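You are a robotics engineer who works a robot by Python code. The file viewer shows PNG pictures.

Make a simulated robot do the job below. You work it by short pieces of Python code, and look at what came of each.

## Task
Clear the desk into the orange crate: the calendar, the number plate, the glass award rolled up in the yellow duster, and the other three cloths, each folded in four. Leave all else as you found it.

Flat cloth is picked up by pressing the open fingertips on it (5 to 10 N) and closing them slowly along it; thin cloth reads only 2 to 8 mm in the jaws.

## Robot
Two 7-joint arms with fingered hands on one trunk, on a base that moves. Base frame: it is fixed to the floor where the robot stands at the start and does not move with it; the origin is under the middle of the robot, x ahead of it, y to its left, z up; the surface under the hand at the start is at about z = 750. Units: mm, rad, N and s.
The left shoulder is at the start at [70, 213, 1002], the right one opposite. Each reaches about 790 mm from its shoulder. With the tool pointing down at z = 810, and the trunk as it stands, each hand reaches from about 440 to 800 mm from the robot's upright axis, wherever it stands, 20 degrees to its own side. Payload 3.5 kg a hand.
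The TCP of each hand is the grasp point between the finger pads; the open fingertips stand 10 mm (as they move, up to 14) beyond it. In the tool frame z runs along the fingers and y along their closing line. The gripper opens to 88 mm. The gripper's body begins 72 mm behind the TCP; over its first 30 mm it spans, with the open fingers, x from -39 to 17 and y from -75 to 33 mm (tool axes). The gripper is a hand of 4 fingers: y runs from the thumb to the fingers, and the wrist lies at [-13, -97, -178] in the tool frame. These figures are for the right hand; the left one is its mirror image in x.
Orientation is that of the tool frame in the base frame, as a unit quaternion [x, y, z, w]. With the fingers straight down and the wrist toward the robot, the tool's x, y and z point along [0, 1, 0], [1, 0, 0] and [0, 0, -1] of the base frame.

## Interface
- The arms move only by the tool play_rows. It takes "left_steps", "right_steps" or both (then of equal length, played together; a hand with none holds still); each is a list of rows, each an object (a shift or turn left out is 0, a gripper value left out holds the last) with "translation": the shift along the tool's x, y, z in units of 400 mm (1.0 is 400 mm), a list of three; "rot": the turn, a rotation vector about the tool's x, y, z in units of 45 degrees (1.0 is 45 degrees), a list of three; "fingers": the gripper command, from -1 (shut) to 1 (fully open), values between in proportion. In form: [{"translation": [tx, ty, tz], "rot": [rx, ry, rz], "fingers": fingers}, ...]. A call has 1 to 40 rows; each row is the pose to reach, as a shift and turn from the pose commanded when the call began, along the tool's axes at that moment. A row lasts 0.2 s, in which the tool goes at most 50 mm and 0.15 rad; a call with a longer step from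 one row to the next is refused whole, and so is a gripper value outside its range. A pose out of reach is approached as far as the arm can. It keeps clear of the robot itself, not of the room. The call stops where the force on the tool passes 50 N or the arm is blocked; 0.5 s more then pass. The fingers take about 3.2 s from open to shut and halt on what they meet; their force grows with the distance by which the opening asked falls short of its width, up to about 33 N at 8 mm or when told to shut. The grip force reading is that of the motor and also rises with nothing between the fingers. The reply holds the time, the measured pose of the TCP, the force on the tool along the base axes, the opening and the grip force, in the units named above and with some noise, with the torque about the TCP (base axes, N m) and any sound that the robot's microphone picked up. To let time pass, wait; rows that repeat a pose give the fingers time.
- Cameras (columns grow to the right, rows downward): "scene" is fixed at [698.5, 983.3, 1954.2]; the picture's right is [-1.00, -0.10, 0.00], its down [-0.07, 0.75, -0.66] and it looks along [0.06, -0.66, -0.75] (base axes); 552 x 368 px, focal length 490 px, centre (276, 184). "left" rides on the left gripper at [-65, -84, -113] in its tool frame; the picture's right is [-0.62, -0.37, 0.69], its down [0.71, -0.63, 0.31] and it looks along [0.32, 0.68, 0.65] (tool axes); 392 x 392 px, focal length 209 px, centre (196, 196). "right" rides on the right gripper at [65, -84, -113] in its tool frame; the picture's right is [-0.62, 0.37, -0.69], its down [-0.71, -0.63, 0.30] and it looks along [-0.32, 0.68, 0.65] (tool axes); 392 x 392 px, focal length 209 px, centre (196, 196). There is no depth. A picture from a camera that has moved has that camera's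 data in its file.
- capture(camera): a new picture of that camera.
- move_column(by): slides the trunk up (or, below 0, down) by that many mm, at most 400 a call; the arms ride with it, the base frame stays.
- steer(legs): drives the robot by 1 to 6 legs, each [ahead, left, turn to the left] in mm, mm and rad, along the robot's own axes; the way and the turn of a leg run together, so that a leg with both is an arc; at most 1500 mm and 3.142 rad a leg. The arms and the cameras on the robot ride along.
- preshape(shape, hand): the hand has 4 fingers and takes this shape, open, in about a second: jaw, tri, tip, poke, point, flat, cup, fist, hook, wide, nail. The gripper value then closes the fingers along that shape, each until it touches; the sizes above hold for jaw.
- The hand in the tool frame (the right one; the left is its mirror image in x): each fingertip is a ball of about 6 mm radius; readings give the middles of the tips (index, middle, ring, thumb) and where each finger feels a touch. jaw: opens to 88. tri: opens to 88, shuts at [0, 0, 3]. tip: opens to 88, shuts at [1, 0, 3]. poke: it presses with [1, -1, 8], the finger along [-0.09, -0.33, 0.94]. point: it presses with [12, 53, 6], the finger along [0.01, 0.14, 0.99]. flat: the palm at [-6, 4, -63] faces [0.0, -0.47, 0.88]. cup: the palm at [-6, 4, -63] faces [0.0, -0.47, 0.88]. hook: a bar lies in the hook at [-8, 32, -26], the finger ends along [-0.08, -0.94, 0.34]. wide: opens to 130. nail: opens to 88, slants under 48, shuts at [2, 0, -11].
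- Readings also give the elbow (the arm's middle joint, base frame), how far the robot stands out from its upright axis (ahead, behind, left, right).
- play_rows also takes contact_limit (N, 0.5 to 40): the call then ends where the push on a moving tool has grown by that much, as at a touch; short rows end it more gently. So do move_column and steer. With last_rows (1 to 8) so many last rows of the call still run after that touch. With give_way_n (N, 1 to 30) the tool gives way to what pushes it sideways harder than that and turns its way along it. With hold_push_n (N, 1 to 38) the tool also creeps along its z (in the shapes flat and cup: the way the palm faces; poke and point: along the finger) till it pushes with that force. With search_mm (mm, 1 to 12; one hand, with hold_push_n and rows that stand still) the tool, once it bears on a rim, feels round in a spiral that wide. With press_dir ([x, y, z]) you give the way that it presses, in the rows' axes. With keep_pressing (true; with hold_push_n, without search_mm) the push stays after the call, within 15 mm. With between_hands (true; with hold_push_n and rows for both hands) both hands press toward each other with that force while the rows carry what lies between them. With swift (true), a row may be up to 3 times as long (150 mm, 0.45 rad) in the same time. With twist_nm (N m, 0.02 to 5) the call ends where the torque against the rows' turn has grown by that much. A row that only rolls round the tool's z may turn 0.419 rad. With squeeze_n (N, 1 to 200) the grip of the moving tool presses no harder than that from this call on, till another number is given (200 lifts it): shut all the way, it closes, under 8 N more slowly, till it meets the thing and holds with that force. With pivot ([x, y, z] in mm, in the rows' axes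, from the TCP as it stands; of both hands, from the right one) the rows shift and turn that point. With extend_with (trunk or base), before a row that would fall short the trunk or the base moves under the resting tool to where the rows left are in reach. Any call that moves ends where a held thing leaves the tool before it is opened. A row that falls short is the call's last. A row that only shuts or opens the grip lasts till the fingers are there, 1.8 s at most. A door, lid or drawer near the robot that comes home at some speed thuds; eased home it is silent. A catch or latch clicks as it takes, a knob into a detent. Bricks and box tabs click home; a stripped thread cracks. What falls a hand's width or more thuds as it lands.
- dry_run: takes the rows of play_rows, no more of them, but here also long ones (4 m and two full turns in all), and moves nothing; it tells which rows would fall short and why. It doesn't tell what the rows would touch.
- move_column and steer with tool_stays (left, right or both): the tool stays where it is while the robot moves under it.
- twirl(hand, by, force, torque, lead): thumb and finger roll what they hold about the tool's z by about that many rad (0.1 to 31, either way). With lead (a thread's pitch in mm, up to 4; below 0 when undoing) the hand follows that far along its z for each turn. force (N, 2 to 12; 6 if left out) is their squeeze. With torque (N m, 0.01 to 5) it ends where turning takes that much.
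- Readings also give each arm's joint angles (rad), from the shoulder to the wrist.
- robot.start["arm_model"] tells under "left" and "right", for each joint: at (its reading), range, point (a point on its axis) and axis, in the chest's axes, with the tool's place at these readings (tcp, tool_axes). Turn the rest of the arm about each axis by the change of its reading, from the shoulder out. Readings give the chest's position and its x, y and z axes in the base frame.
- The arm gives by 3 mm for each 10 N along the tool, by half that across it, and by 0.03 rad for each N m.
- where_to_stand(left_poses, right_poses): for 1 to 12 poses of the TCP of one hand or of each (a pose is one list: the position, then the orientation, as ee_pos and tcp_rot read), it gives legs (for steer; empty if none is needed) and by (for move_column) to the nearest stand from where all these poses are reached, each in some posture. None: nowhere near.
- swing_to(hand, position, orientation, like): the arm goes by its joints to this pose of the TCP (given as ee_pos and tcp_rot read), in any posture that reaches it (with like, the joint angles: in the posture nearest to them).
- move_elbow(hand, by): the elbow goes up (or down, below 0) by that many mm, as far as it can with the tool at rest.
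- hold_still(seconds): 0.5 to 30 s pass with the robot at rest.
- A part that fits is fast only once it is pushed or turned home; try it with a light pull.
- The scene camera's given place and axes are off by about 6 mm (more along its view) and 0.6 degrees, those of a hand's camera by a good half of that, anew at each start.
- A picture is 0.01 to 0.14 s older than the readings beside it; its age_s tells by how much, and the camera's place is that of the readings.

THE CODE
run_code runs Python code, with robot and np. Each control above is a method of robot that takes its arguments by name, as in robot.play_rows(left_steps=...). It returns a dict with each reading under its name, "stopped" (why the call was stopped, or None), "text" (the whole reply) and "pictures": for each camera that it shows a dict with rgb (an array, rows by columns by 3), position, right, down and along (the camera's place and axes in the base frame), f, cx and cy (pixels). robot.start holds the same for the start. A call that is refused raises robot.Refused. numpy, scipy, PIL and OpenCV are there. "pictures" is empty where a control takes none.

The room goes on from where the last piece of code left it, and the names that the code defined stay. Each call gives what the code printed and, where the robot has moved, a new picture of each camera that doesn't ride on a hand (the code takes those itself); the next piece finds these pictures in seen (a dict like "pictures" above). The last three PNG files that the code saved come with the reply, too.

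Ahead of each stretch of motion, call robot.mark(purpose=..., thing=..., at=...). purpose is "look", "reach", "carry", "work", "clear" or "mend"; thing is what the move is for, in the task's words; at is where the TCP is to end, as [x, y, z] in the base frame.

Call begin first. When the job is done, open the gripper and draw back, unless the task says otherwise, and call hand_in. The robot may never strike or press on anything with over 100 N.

Request:
begin()

```text
The code runs in /workdir/runs/start0.
t: 0.0
left_ee_pos: [429.5, 366.8, 943.2]
left_tcp_rot: [0.707, 0.707, 0.002, -0.004]
left_force: [0.0, 0.0, 0.0]
left_moment: [0.0, 0.0, 0.0]
left_gripper_width: 87.6
left_grasp_force: 0.1
left_shape: jaw
left_fingertips: [[-5.4, 49.0, 1.5], [9.2, 50.0, 2.6], [23.5, 49.7, 0.1], [-0.6, -49.9, 1.3]]
left_joint angles: [2.667, -0.213, -1.098, 2.112, -1.028, -0.195, -0.283]
left_elbow: [216.0, 175.9, 1257.2]
right_ee_pos: [556.4, -69.8, 989.5]
right_tcp_rot: [0.706, 0.708, 0.0, -0.004]
right_force: [0.0, 0.0, 0.0]
right_moment: [0.0, 0.0, 0.0]
right_gripper_width: 87.6
right_grasp_force: 0.1
right_shape: jaw
right_fingertips: [[5.1, 49.3, 2.6], [-9.8, 49.6, 2.8], [-22.6, 49.7, 0.4], [-0.1, -49.9, 2.3]]
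right_joint angles: [2.656, 0.098, 0.698, 1.606, 0.726, -0.415, -0.079]
right_elbow: [227.2, -223.0, 1252.8]
trunk travel left (down, up): [-565.0, 275.0]
robot x, y, heading: [-2.5, -1.1, -0.006]
stands out: [620.0, 260.0, 420.0, 290.0]
chest position: [2.9, 0.6, 1001.7]
chest axes: [[1.0, 0.0, -0.0028], [0.0, 1.0, -0.0006], [0.0028, 0.0006, 1.0]]
at 0 s; pictures: scene
```

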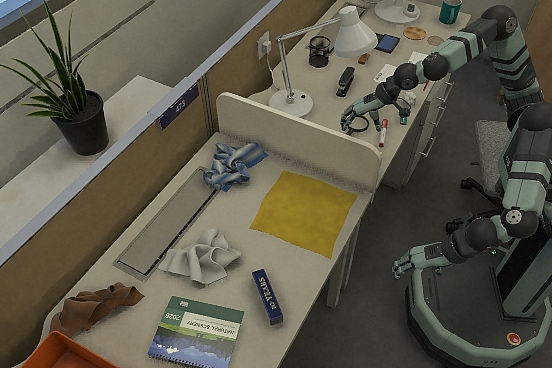

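```python
from PIL import Image
import numpy as np, json
print(robot.start.keys())
print(robot.start.get('arm_model'))
P={}
for c in ['scene','left','right']:
    r=robot.capture(camera=c)
    p=r['pictures'][c]; P[c]=p
    print(c,{k:v for k,v in p.items() if k!='rgb'})
    im=Image.fromarray(p['rgb'])
    im.resize((im.width*3,im.height*3) if c=='scene' else (im.width*2,im.height*2),Image.LANCZOS).save(f'{c}0.png')
print(r['text'])
```

```text
dict_keys(['stopped', 'text', 't', 'left_ee_pos', 'left_tcp_rot', 'left_force', 'left_moment', 'left_gripper_width', 'left_grasp_force', 'left_shape', 'left_fingertips', 'left_joint angles', 'left_elbow', 'right_ee_pos', 'right_tcp_rot', 'right_force', 'right_moment', 'right_gripper_width', 'right_grasp_force', 'right_shape', 'right_fingertips', 'right_joint angles', 'right_elbow', 'trunk travel left (down, up)', 'robot x, y, heading', 'stands out', 'chest position', 'chest axes', 'pictures', 'arm_model'])
{'left': {'at': [2.66739, -0.21223, -1.09781, 2.11255, -1.02748, -0.19513, -0.28292], 'range': [[-1.15192, 2.96706], [-0.40143, 2.56563], [-2.56563, 2.56563], [0.03491, 2.51327], [-1.46608, 1.46608], [-2.00713, 2.00713], [-3.00197, 3.00197]], 'point': [[67.2, 144.8, 0.4], [67.2, 212.3, 0.5], [106.5, 193.6, 77.6], [212.4, 175.1, 256.3], [273.3, 372.3, 170.3], [326.8, 376.7, 121.9], [360.0, 377.1, 78.1]], 'axis': [[0.0, -1.0, -0.0006], [-0.8909, -0.0003, 0.4542], [-0.444, 0.2112, -0.8708], [-0.7495, 0.445, 0.4901], [0.6336, 0.2678, 0.7258], [0.2234, -0.9615, 0.1598], [-0.6038, -0.0078, 0.7971]], 'slides': [False, False, False, False, False, False, False], 'tcp': [424.2, 365.8, -55.8], 'tool_axes': [[-0.0009, 1.0, 0.0091], [1.0, 0.0008, 0.0025], [0.0025, 0.0091, -1.0]]}, 'right': {'at': [2.65674, 0.09739, 0.69883, 1.60553, 0.72623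, -0.41574, -0.07871], 'range': [[-1.15192, 2.96706], [-0.40143, 2.56563], [-2.56563, 2.56563], [0.03491, 2.51327], [-1.46608, 1.46608], [-2.00713, 2.00713], [-3.00197, 3.00197]], 'point': [[67.2, -146.0, 0.3], [67.2, -213.5, 0.2], [108.1, -222.1, 78.3], [223.8, -223.8, 251.8], [391.0, -83.4, 203.9], [454.1, -85.2, 168.6], [487.2, -84.8, 124.7]], 'axis': [[0.0, -1.0, -0.0006], [0.886, 0.0003, -0.4636], [0.4614, -0.0978, 0.8818], [-0.5355, 0.7618, 0.3647], [-0.4857, 0.0755, -0.8709], [-0.0585, -0.9968, -0.0538], [0.6017, 0.0078, -0.7987]], 'slides': [False, False, False, False, False, False, False], 'tcp': [550.9, -71.0, -9.2], 'tool_axes': [[-0.0043, 1.0, 0.0065], [1.0, 0.0043, -0.0001], [-0.0001, 0.0065, -1.0]]}}
scene {'position': array([ 698.5,  983.3, 1954.2]), 'right': array([-0.9955, -0.095 ,  0.    ]), 'down': array([-0.0714,  0.7476, -0.6603]), 'along': array([ 0.0627, -0.6573, -0.751 ]), 'f': 489.8, 'cx': 276.0, 'cy': 184.0, 'age_s': 0.094}
left {'position': array([ 345.4,  301.3, 1054.6]), 'right': array([-0.3704, -0.6144, -0.6967]), 'down': array([-0.6318,  0.7165, -0.2959]), 'along': array([ 0.681 ,  0.3304, -0.6535]), 'f': 209.1, 'cx': 196.0, 'cy': 196.0, 'age_s': 0.071}
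right {'position': array([ 473.3,   -5.2, 1103.1]), 'right': array([ 0.3756, -0.6225,  0.6866]), 'down': array([-0.629 , -0.7153, -0.3046]), 'along': array([ 0.6807, -0.3175, -0.6602]), 'f': 209.1, 'cx': 196.0, 'cy': 196.0, 'age_s': 0.091}
taken
at 0 s; pictures: scene0.png, left0.png, right0.png
```

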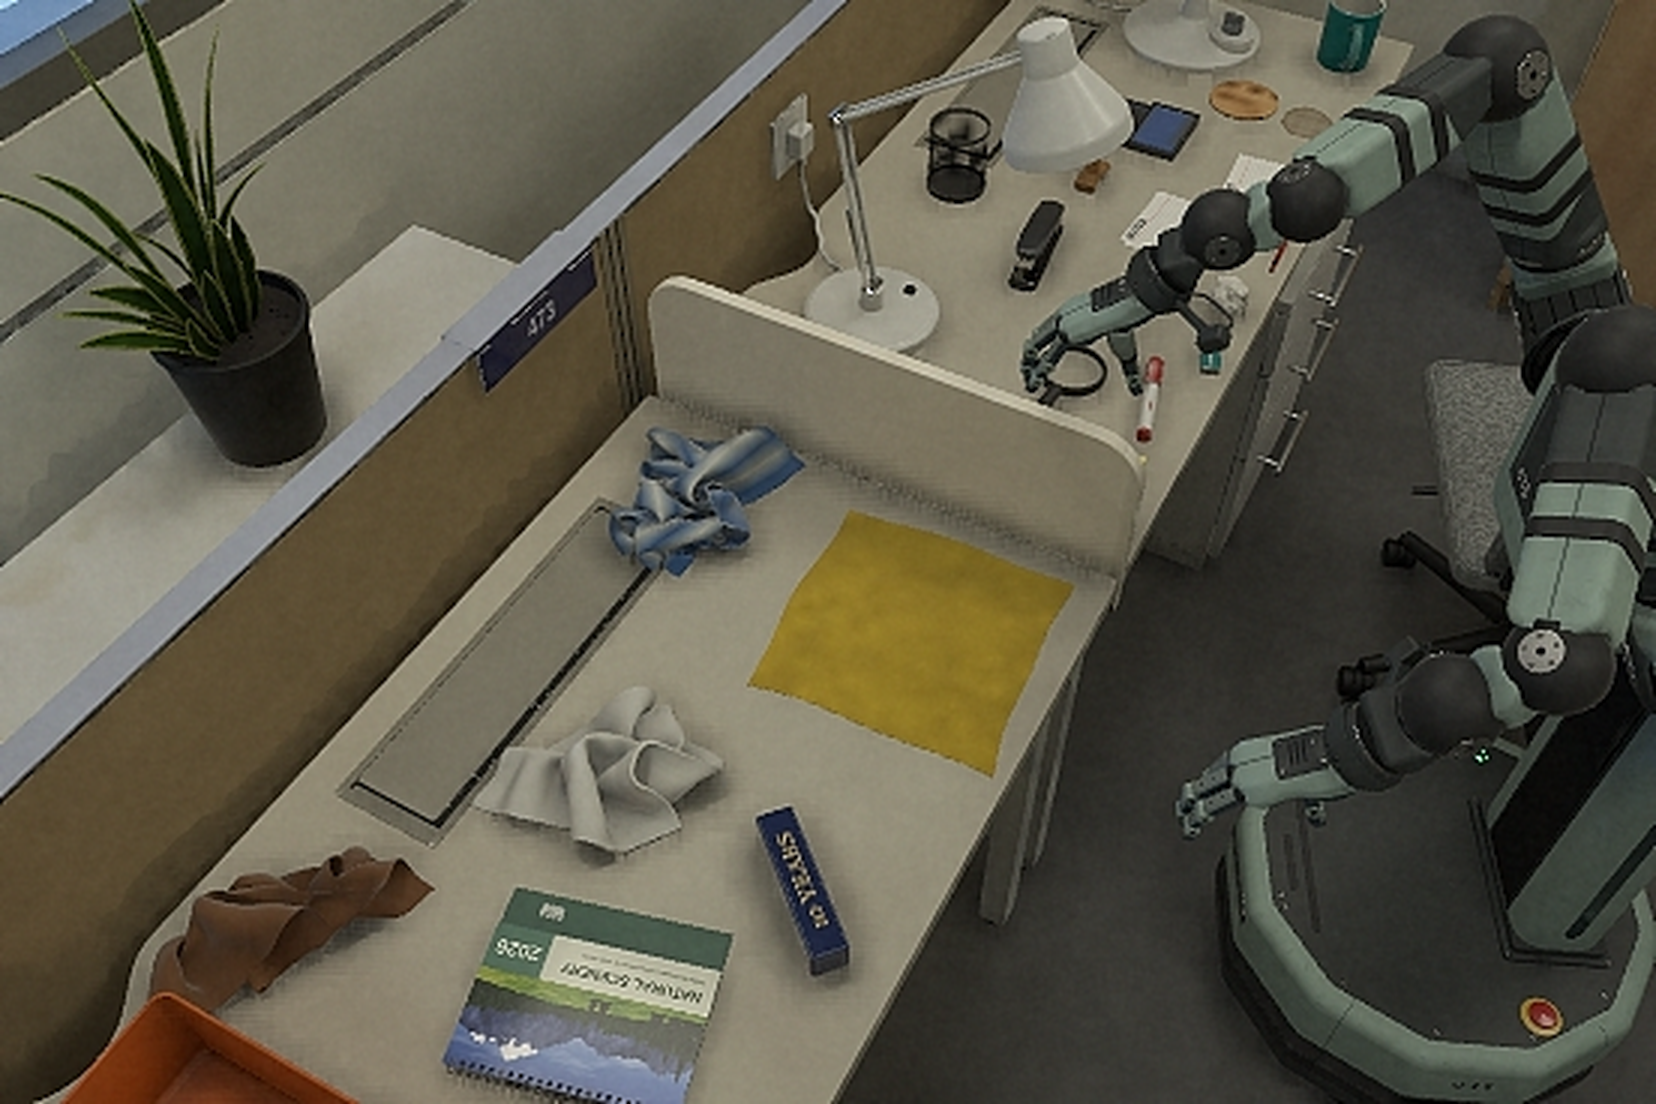

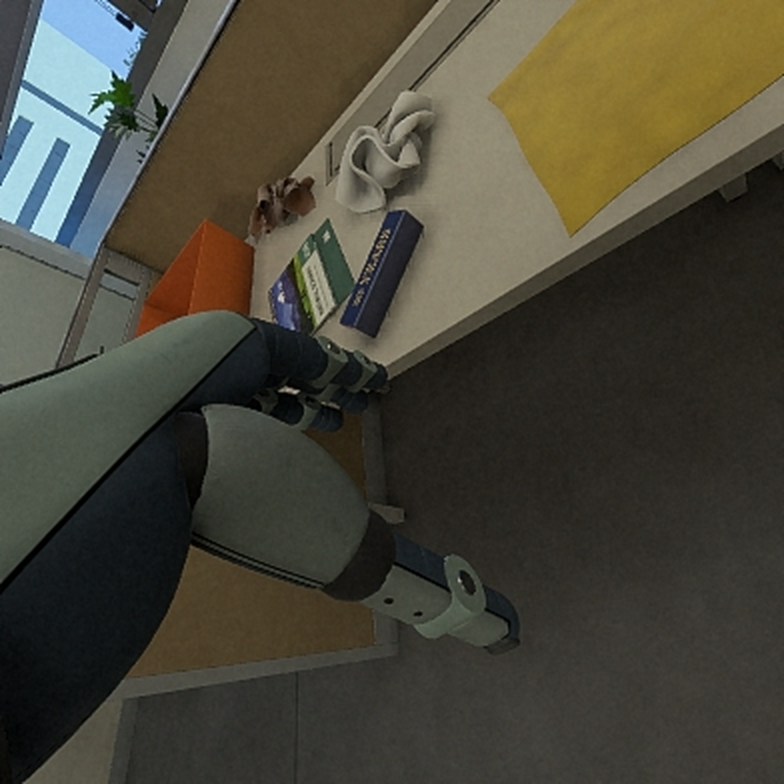

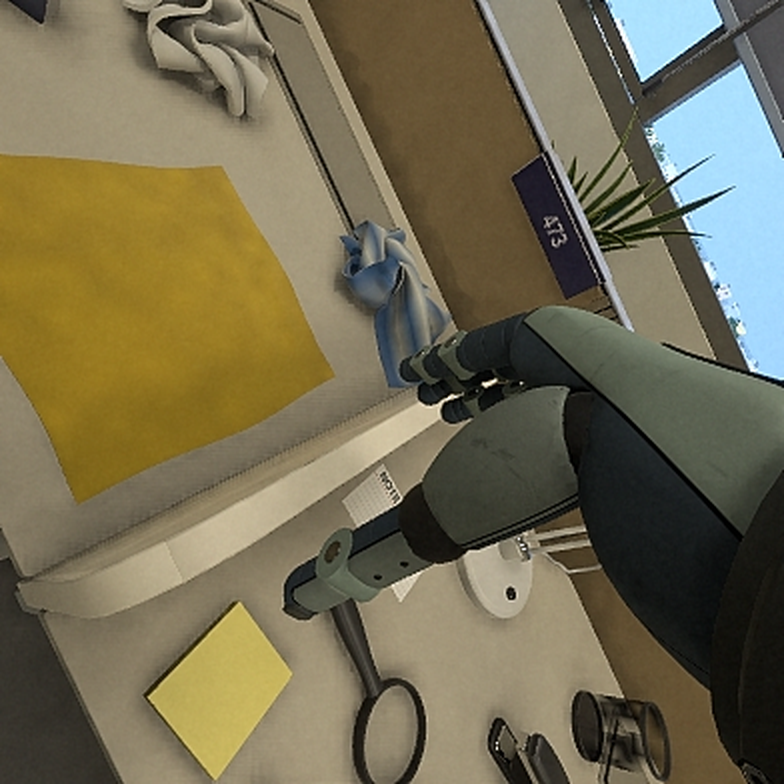

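```python
import cv2
from scipy.spatial.transform import Rotation as Rot
from PIL import ImageDraw
def ray(p,u,v):
    d=np.array(p['along'])+np.array(p['right'])*(u-p['cx'])/p['f']+np.array(p['down'])*(v-p['cy'])/p['f']
    return np.array(p['position'],float),d/np.linalg.norm(d)
def onz(p,u,v,z=750):
    o,d=ray(p,u,v); return o+d*(z-o[2])/d[2]
def proj(p,X):
    X=np.asarray(X,float)-p['position']
    w=X@p['along']
    return np.stack([p['cx']+p['f']*(X@p['right'])/w,p['cy']+p['f']*(X@p['down'])/w],-1)
def tri(obs):
    A=np.zeros((3,3));b=np.zeros(3)
    for p,u,v in obs:
        o,d=ray(p,u,v);M=np.eye(3)-np.outer(d,d);A+=M;b+=M@o
    X=np.linalg.solve(A,b)
    return X,[np.round(proj(p,X)-[u,v],1) for p,u,v in obs]
def topview(p,x0,x1,y0,y1,z=750,s=1.0,grid=100,name=None):
    # image: up=+x, left=+y
    H=int((x1-x0)*s);W=int((y1-y0)*s)
    xs=x1-(np.arange(H)+.5)/s; ys=y1-(np.arange(W)+.5)/s
    X=np.stack([np.repeat(xs[:,None],W,1),np.repeat(ys[None],H,0),np.full((H,W),z)],-1)
    uv=proj(p,X).astype(np.float32)-0.5
    w=(X-p['position'])@p['along']
    uv[w<=1]=-10
    im=cv2.remap(p['rgb'],uv[...,0],uv[...,1],cv2.INTER_CUBIC)
    im=Image.fromarray(im);d=ImageDraw.Draw(im)
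    if grid:
        for x in range(int(np.ceil(x0/grid))*grid,int(x1),grid):
            d.line([(0,(x1-x)*s),(W,(x1-x)*s)],fill=(0,255,255),width=1);d.text((2,(x1-x)*s),str(x),fill=(255,255,0))
        for y in range(int(np.ceil(y0/grid))*grid,int(y1),grid):
            d.line([((y1-y)*s,0),((y1-y)*s,H)],fill=(0,255,255),width=1);d.text(((y1-y)*s+2,2),str(y),fill=(255,255,0))
    if name: im.save(name)
    return im
topview(P['scene'],300,1500,-300,1200,name='ts.png')
topview(P['left'],300,1500,-300,1200,name='tl.png')
topview(P['right'],300,1500,-300,1200,name='tr.png')
S=P['scene'];L=P['left'];R=P['right']
for n,a,b in [('yel FL',(750,683),(489,97)),('yel NL',(994,776),(571,236))]:
    print(n,tri([(S,a[0]/3,a[1]/3),(L,b[0]/2,b[1]/2)]))
for n,a,b in [('yel FL',(750,683),(222,166)),('yel FR',(850,512),(334,376)),('yel NR',(1073,587),(78,503)),('plate BL',(487,393),(512,178)),('plate BR',(596,284),(566,298)),('plate TL',(478,356),(543,154))]:
    print(n,tri([(S,a[0]/3,a[1]/3),(R,b[0]/2,b[1]/2)]))
```

```text
yel FL (array([856.91397098, 136.53605913, 763.94655668]), [array([0.1, 3.8]), array([ 0.9, -6. ])])
yel NL (array([610.93612867, 223.91725157, 769.00626657]), [array([1.1, 3.6]), array([ 1.1, -6.8])])
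yel FL (array([854.20536731, 131.62099492, 769.18260178]), [array([1.1, 1.5]), array([2.9, 0. ])])
yel FR (array([ 774.15815125, -103.14778312,  770.41081441]), [array([1.2, 2.4]), array([ 4. , -0.2])])
yel NR (array([535.33101373, -16.51208369, 782.5926445 ]), [array([0.9, 0.5]), array([ 2.9, -1.3])])
plate BL (array([1151.88475941,  -90.61167977,  922.52513903]), [array([0.3, 3. ]), array([3.3, 0.2])])
plate BR (array([1075.80638277, -269.18437682,  924.04368199]), [array([-0.2,  3.8]), array([4.4, 0.7])])
plate TL (array([1152.36033111,  -89.65208956,  972.50088151]), [array([0.2, 3.3]), array([3.7, 0.2])])
at 0 s; pictures: ts.png, tl.png, tr.png
```

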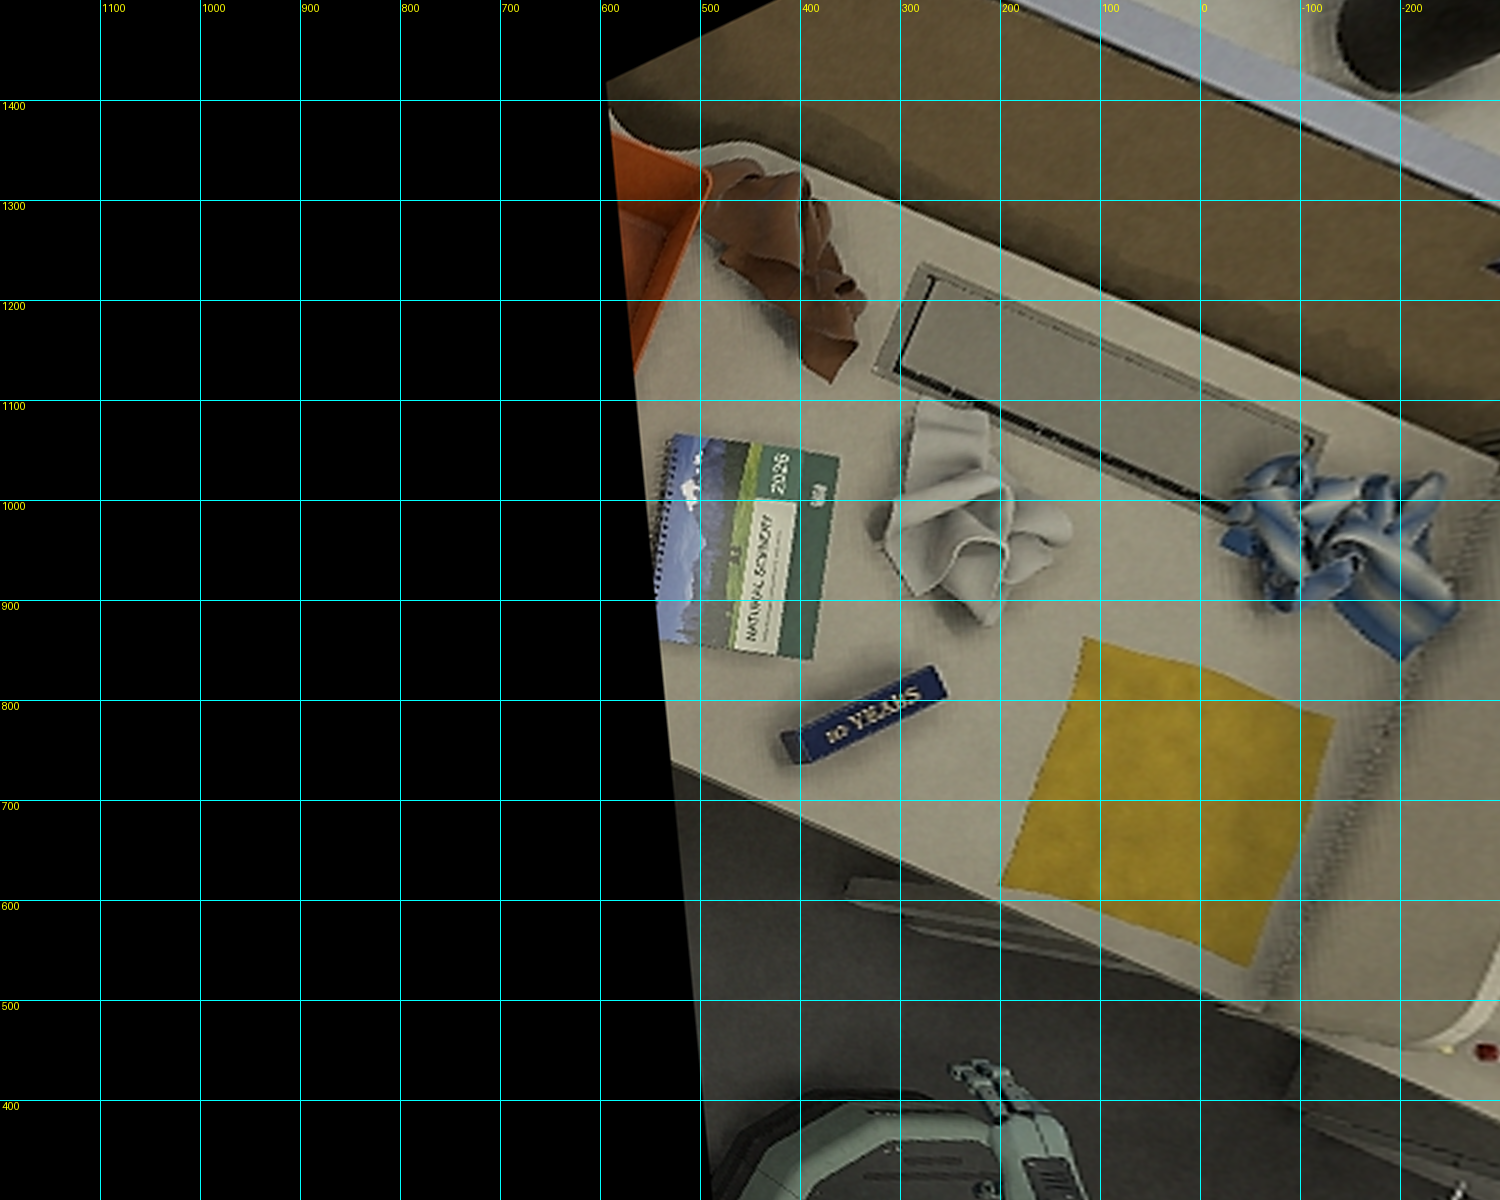

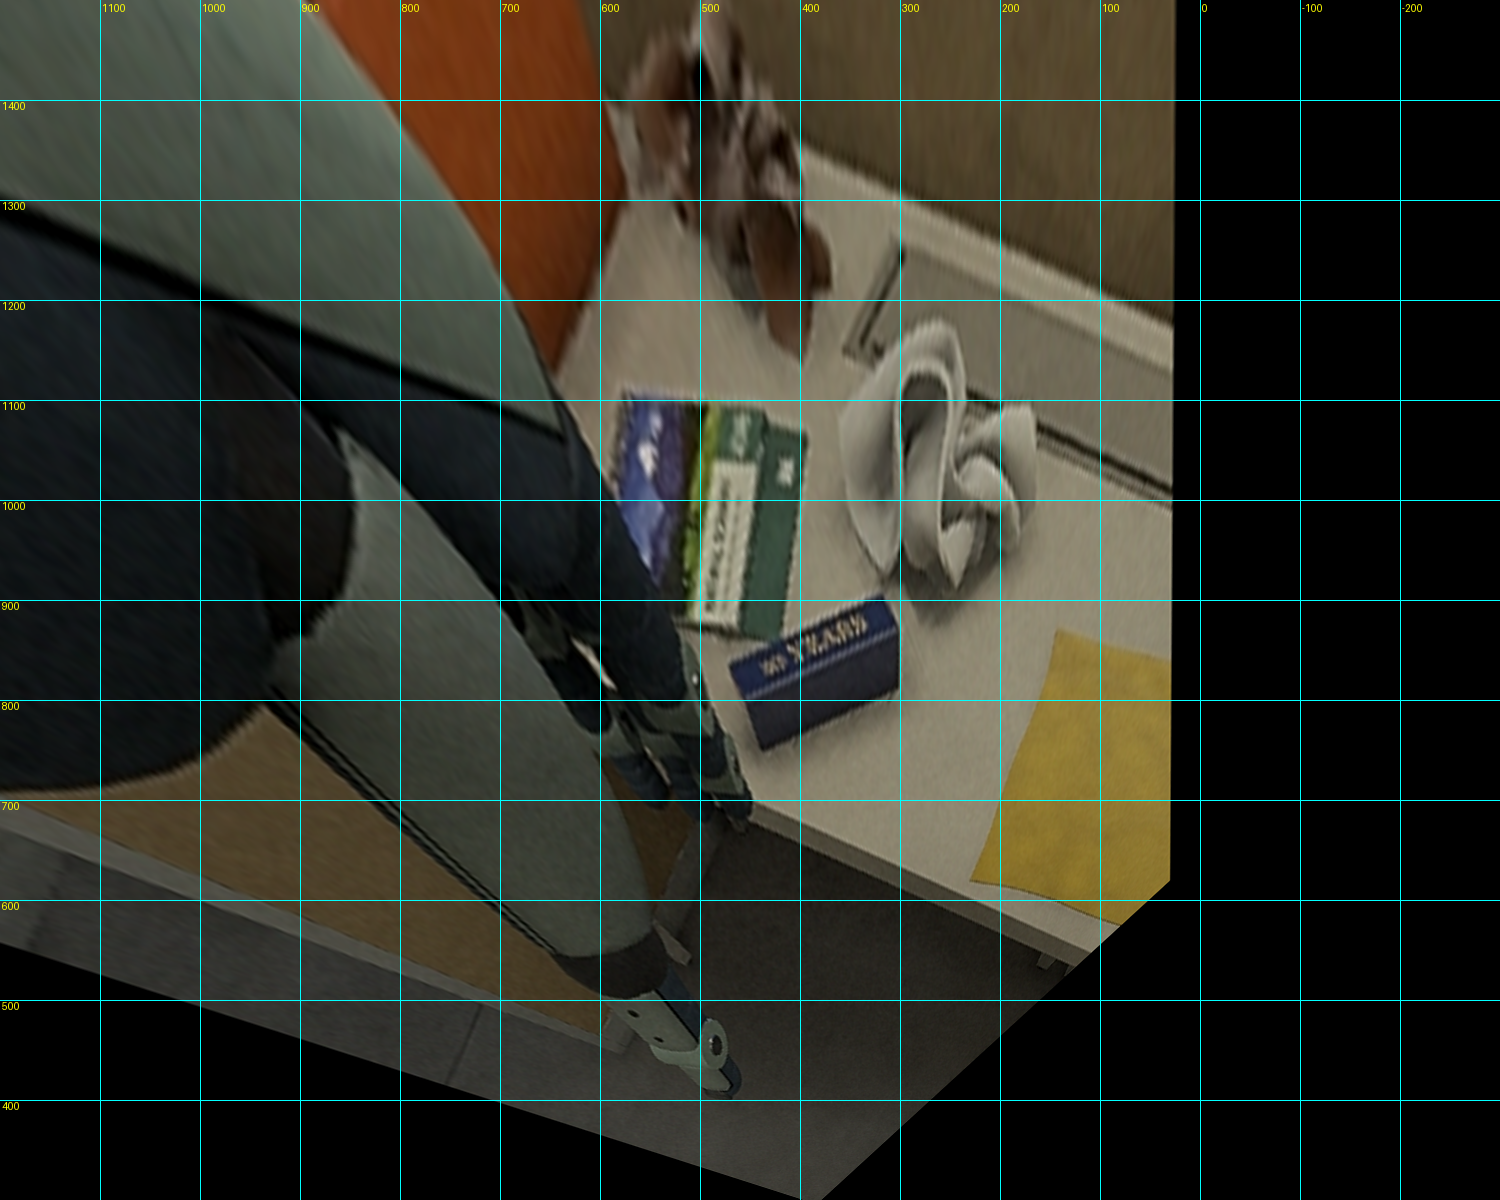

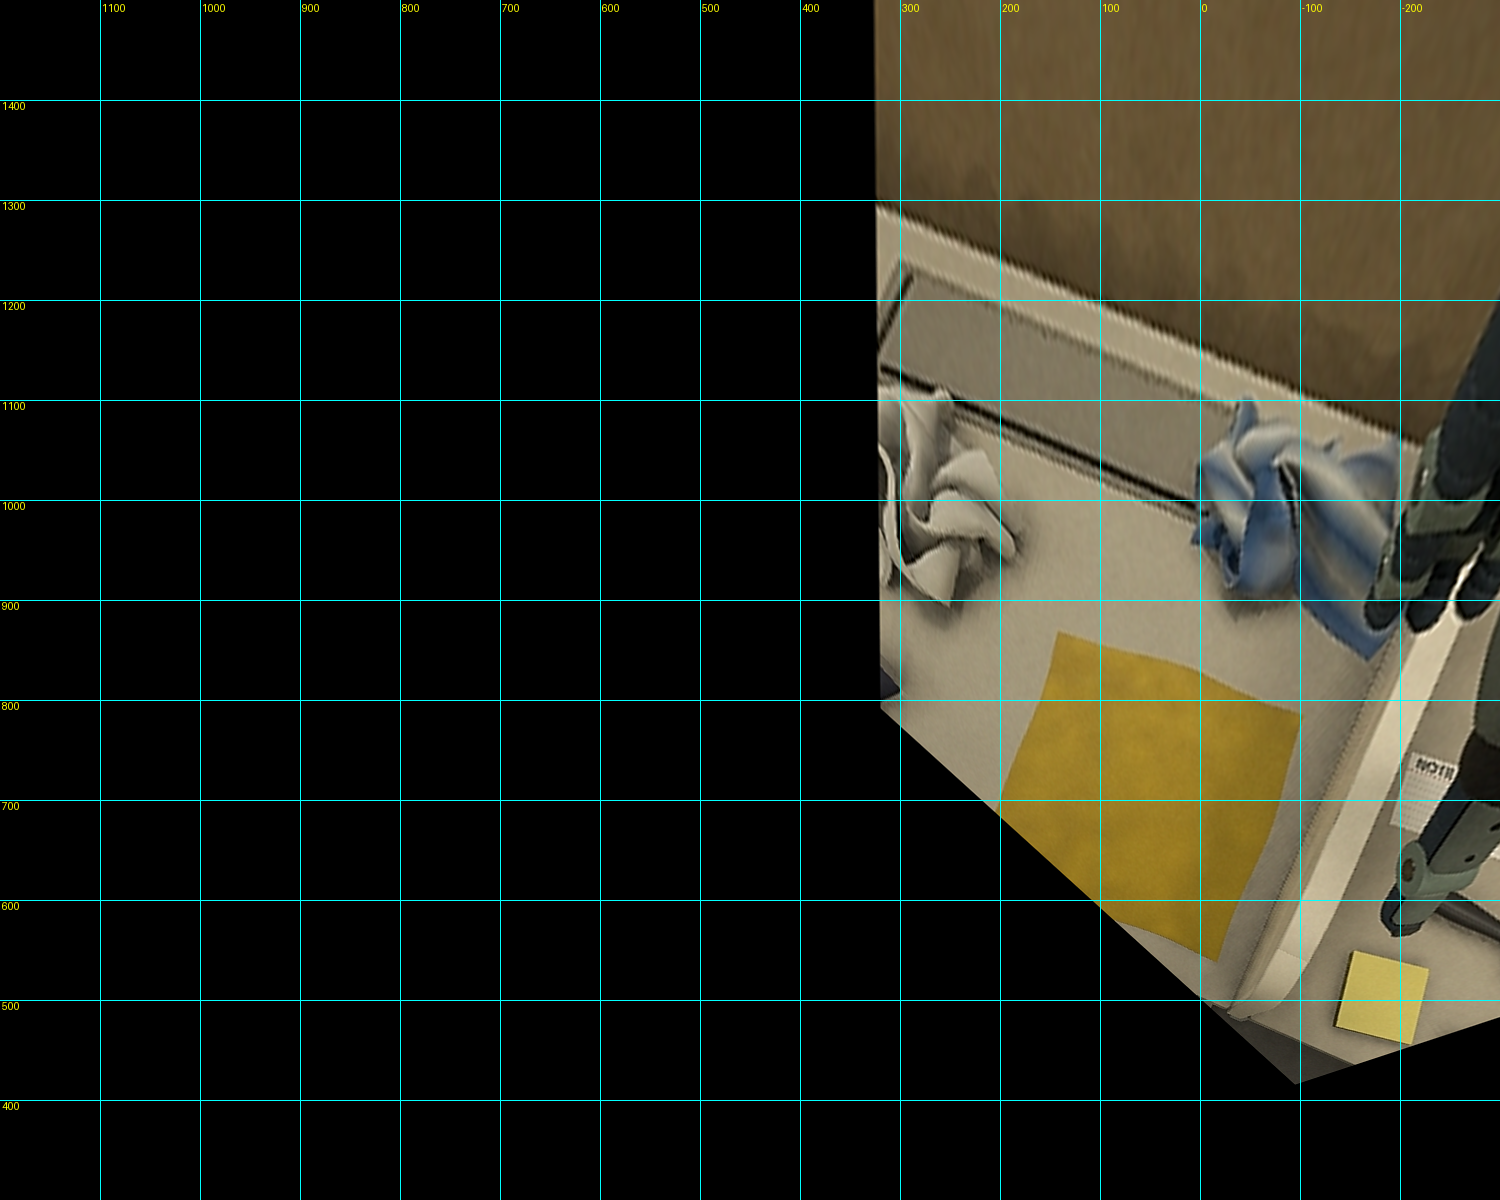

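```python
th=np.radians(-23.0)
a=onz(L,388/2,369/2);b=onz(L,783/2,118/2);print('edge',a,b,np.degrees(np.arctan2(*(a-b)[[0,1]])))
U=np.array([np.cos(th),np.sin(th),0]);V=np.array([-np.sin(th),np.cos(th),0]);Z=np.array([0,0,1.])
def d2b(u,v,z): return U*u+V*v+Z*z
def b2d(X): X=np.asarray(X,float); return np.array([X@U,X@V,X[2]])
np.set_printoptions(precision=1,suppress=True,linewidth=160)
for n,px in [('part bot corner',(397,655)),('part bot',(120,697)),('foot',(404,515))]:
    print(n,b2d(onz(L,px[0]/2,px[1]/2,0)))
for n,px in [('leg',(995,925)),('chair wheel',(1400,565)),('base front',(1225,900)),('base left',(1450,1100))]:
    X=onz(S,px[0]/3,px[1]/3,0);print(n,X,b2d(X))
def crop(p,u0,v0,u1,v1,s,name):
    im=Image.fromarray(p['rgb']).crop((u0,v0,u1,v1)).resize((int((u1-u0)*s),int((v1-v0)*s)),Image.BICUBIC)
    d=ImageDraw.Draw(im)
    st=10 if (u1-u0)<=160 else 20
    for u in range((u0//st+1)*st,u1,st):
        d.line([((u-u0)*s,0),((u-u0)*s,8)],fill=(255,255,0));d.text(((u-u0)*s+2,8),str(u),fill=(255,255,0))
    for v in range((v0//st+1)*st,v1,st):
        d.line([(0,(v-v0)*s),(8,(v-v0)*s)],fill=(255,255,0));d.text((10,(v-v0)*s-5),str(v),fill=(255,255,0))
    im.save(name);return im
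crop(L,40,70,240,230,6,'a.png')
crop(S,140,60,240,150,10,'b.png')
crop(R,230,50,330,170,9,'c.png')
```

```text
edge [692.86096385 444.70666765 750.        ] [550.64961668 105.6892962  750.        ] 22.757123666247534
part bot corner [ 143.9 1433.7    0. ]
part bot [  35.6 3790.7    0. ]
foot [ 535.1 1343.1    0. ]
leg [552.6 -34.3   0. ] [522.1 184.4   0. ]
chair wheel [-141.8 -792.3   -0. ] [ 179.  -784.7   -0. ]
base front [ 217.9 -106.3    0. ] [242.1 -12.7   0. ]
base left [-56.6 162.8   0. ] [-115.7  127.8    0. ]
at 0 s; pictures: a.png, b.png, c.png
```

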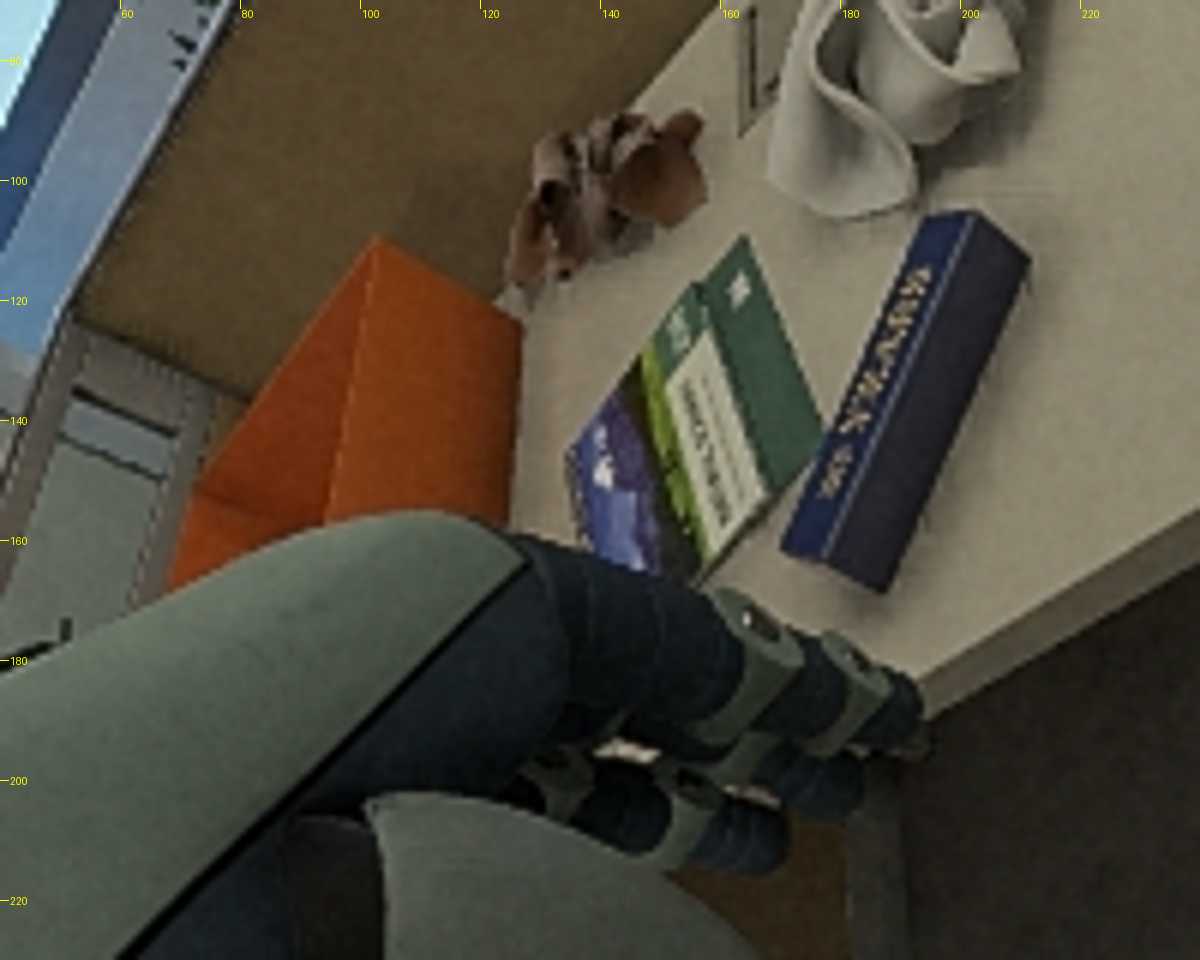

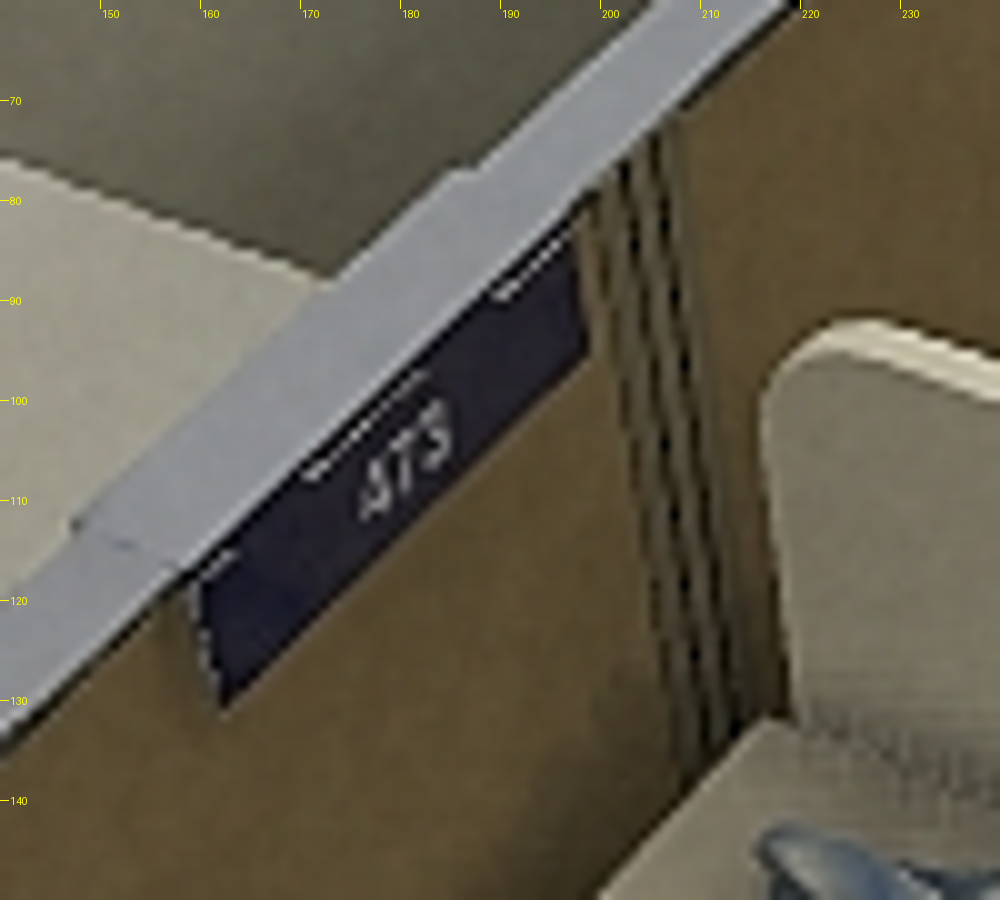

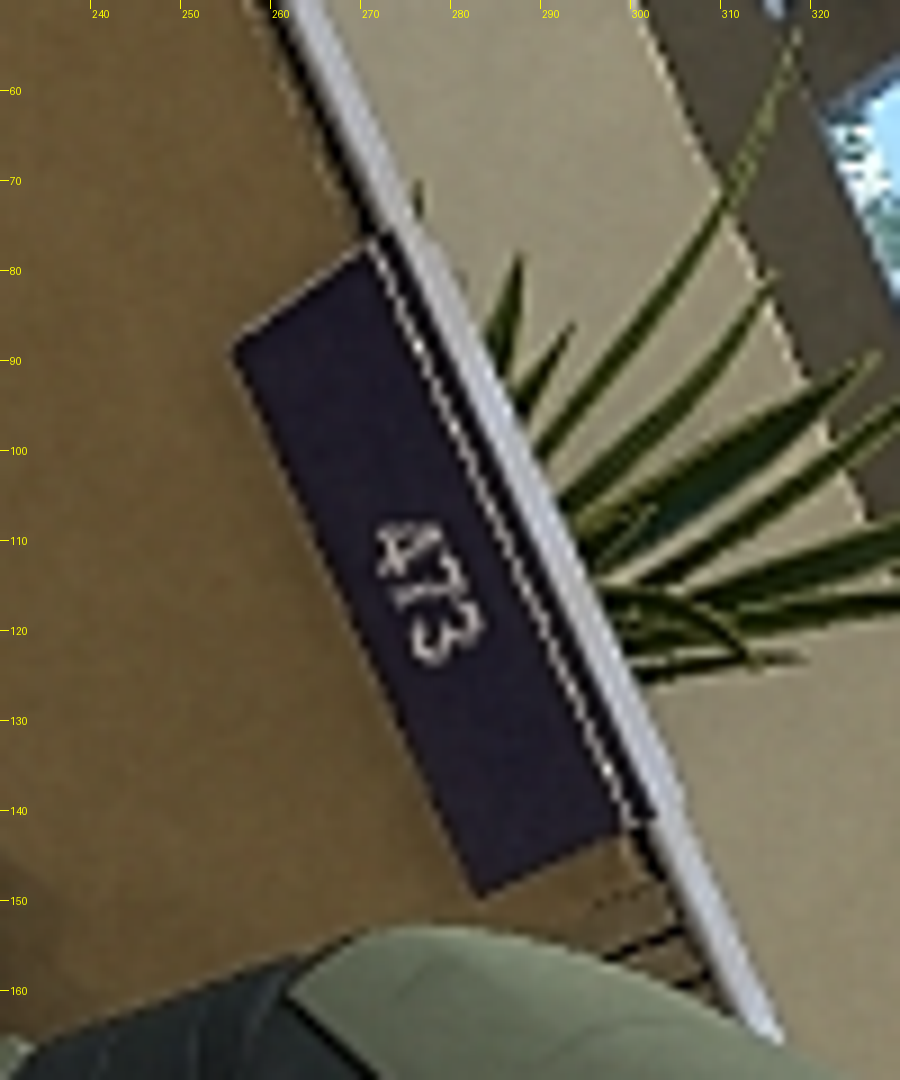

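```python
from scipy.optimize import least_squares
def adj(p,x):
    q=dict(p);Rm=Rot.from_rotvec(x[:3]).as_matrix()
    for k in ['right','down','along']: q[k]=Rm@np.array(p[k])
    q['position']=np.array(p['position'])+x[3:6];return q
pts=[ # (scene3x, left2x, right2x, z or None)
 ((750,683),(489,97),(222,166),752),
 ((994,776),(571,236),None,752),
 ((850,512),None,(334,376),752),
 ((1073,587),None,(78,503),752),
 ((487,393),None,(512,178),None),
 ((596,284),None,(566,298),None),
 ((478,356),None,(543,154),None),
 ((516,887),(328.5,218),None,None),
 ((160,993),(205.5,219),None,None),
 ((435,844),(327,185),None,751),
 ((755,815),(388,212),None,None),
 ((812,962),(340,323),None,None),
]
def obs(pt,cams):
    o=[]
    for c,px,s in zip(cams,pt[:3],(3,2,2)):
        if px: o.append((c,px[0]/s,px[1]/s))
    return o
def res(x):
    cams=[adj(S,x[:6]),adj(L,x[6:12]),adj(R,x[12:18])]
    r=[]
    for pt in pts:
        X,e=tri(obs(pt,cams))
        for (c,u,v) in obs(pt,cams): r+=list((proj(c,X)-[u,v])/0.6)
        if pt[3]: r.append((X[2]-pt[3])/2)
    r+=list(x[:3]/0.0105)+list(x[3:6]/7)
    for i in (6,12): r+=list(x[i:i+3]/0.007)+list(x[i+3:i+6]/4.5)
    return np.array(r)
sol=least_squares(res,np.zeros(18),x_scale=[.01]*3+[5]*3+[.01]*3+[5]*3+[.01]*3+[5]*3)
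xs=sol.x
for i in (0,6,12): print(np.round(np.degrees(xs[i:i+3]),2).tolist(),xs[i+3:i+6])
cams=[adj(S,xs[:6]),adj(L,xs[6:12]),adj(R,xs[12:18])]
for pt in pts:
    X,e=tri(obs(pt,cams));print(b2d(X),e)
SC=cams[0]; XS=xs[:6].copy()
def onv(p,u,v,vv):
    o,d=ray(p,u,v); return o+d*(vv-o@V)/(d@V)
def onu(p,u,v,uu):
    o,d=ray(p,u,v); return o+d*(uu-o@U)/(d@U)
for px in [(655,397),(1115,580),(830,1104),(338,795),(600,497),(140,950)]: print(px,b2d(onz(SC,px[0]/3,px[1]/3)))
for px in [(680,278),(1110,430)]: print('div top',b2d(onv(SC,px[0]/3,px[1]/3,165)))
```

```text
[0.7, 0.16, 0.06] [ 3.4  2.8 -0.3]
[-0.51, 0.36, 0.03] [-0.1 -2.5 -0.5]
[-0.3, 0.02, 0.06] [-1.3  1.3 -1.4]
[737.5 464.3 752.1] [array([-0.1, -0.2]), array([-0.4, -0.1]), array([-0.4,  0.4])]
[477.7 447.1 752.3] [array([ 0., -0.]), array([0., 0.])]
[758.1 211.4 750.3] [array([-0., -0.]), array([-0.1,  0. ])]
[500.4 194.2 751.6] [array([0., 0.]), array([0.1, 0. ])]
[1096.9  374.4  912.2] [array([-0. , -0.2]), array([-0.1, -0. ])]
[1094.7  179.6  914.2] [array([-0. ,  0.4]), array([0.4, 0.1])]
[1096.3  375.4  962.9] [array([0. , 0.1]), array([ 0.1, -0. ])]
[807.4 759.8 753.2] [array([0., 0.]), array([ 0., -0.])]
[ 946.9 1003.8  862.7] [array([-0. , -0.3]), array([0. , 0.2])]
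[898.5 760.4 753. ] [array([0. , 0.2]), array([ 0. , -0.2])]
[644.2 610.3 786.6] [array([0.1, 0.4]), array([ 0. , -0.5])]
[531.7 708.2 786.3] [array([-0.1, -0.3]), array([0. , 0.3])]
(655, 397) [1047.5  159.4  750. ]
(1115, 580) [465.3 162.6 750. ]
(830, 1104) [467.  794.8 750. ]
(338, 795) [1013.8  761.2  750. ]
(600, 497) [1013.4  324.7  750. ]
(140, 950) [1061.4  965.3  750. ]
div top [991.  165.  953.9]
div top [502.6 165.  957.7]
at 0 s; pictures: none, as the robot has not moved
```

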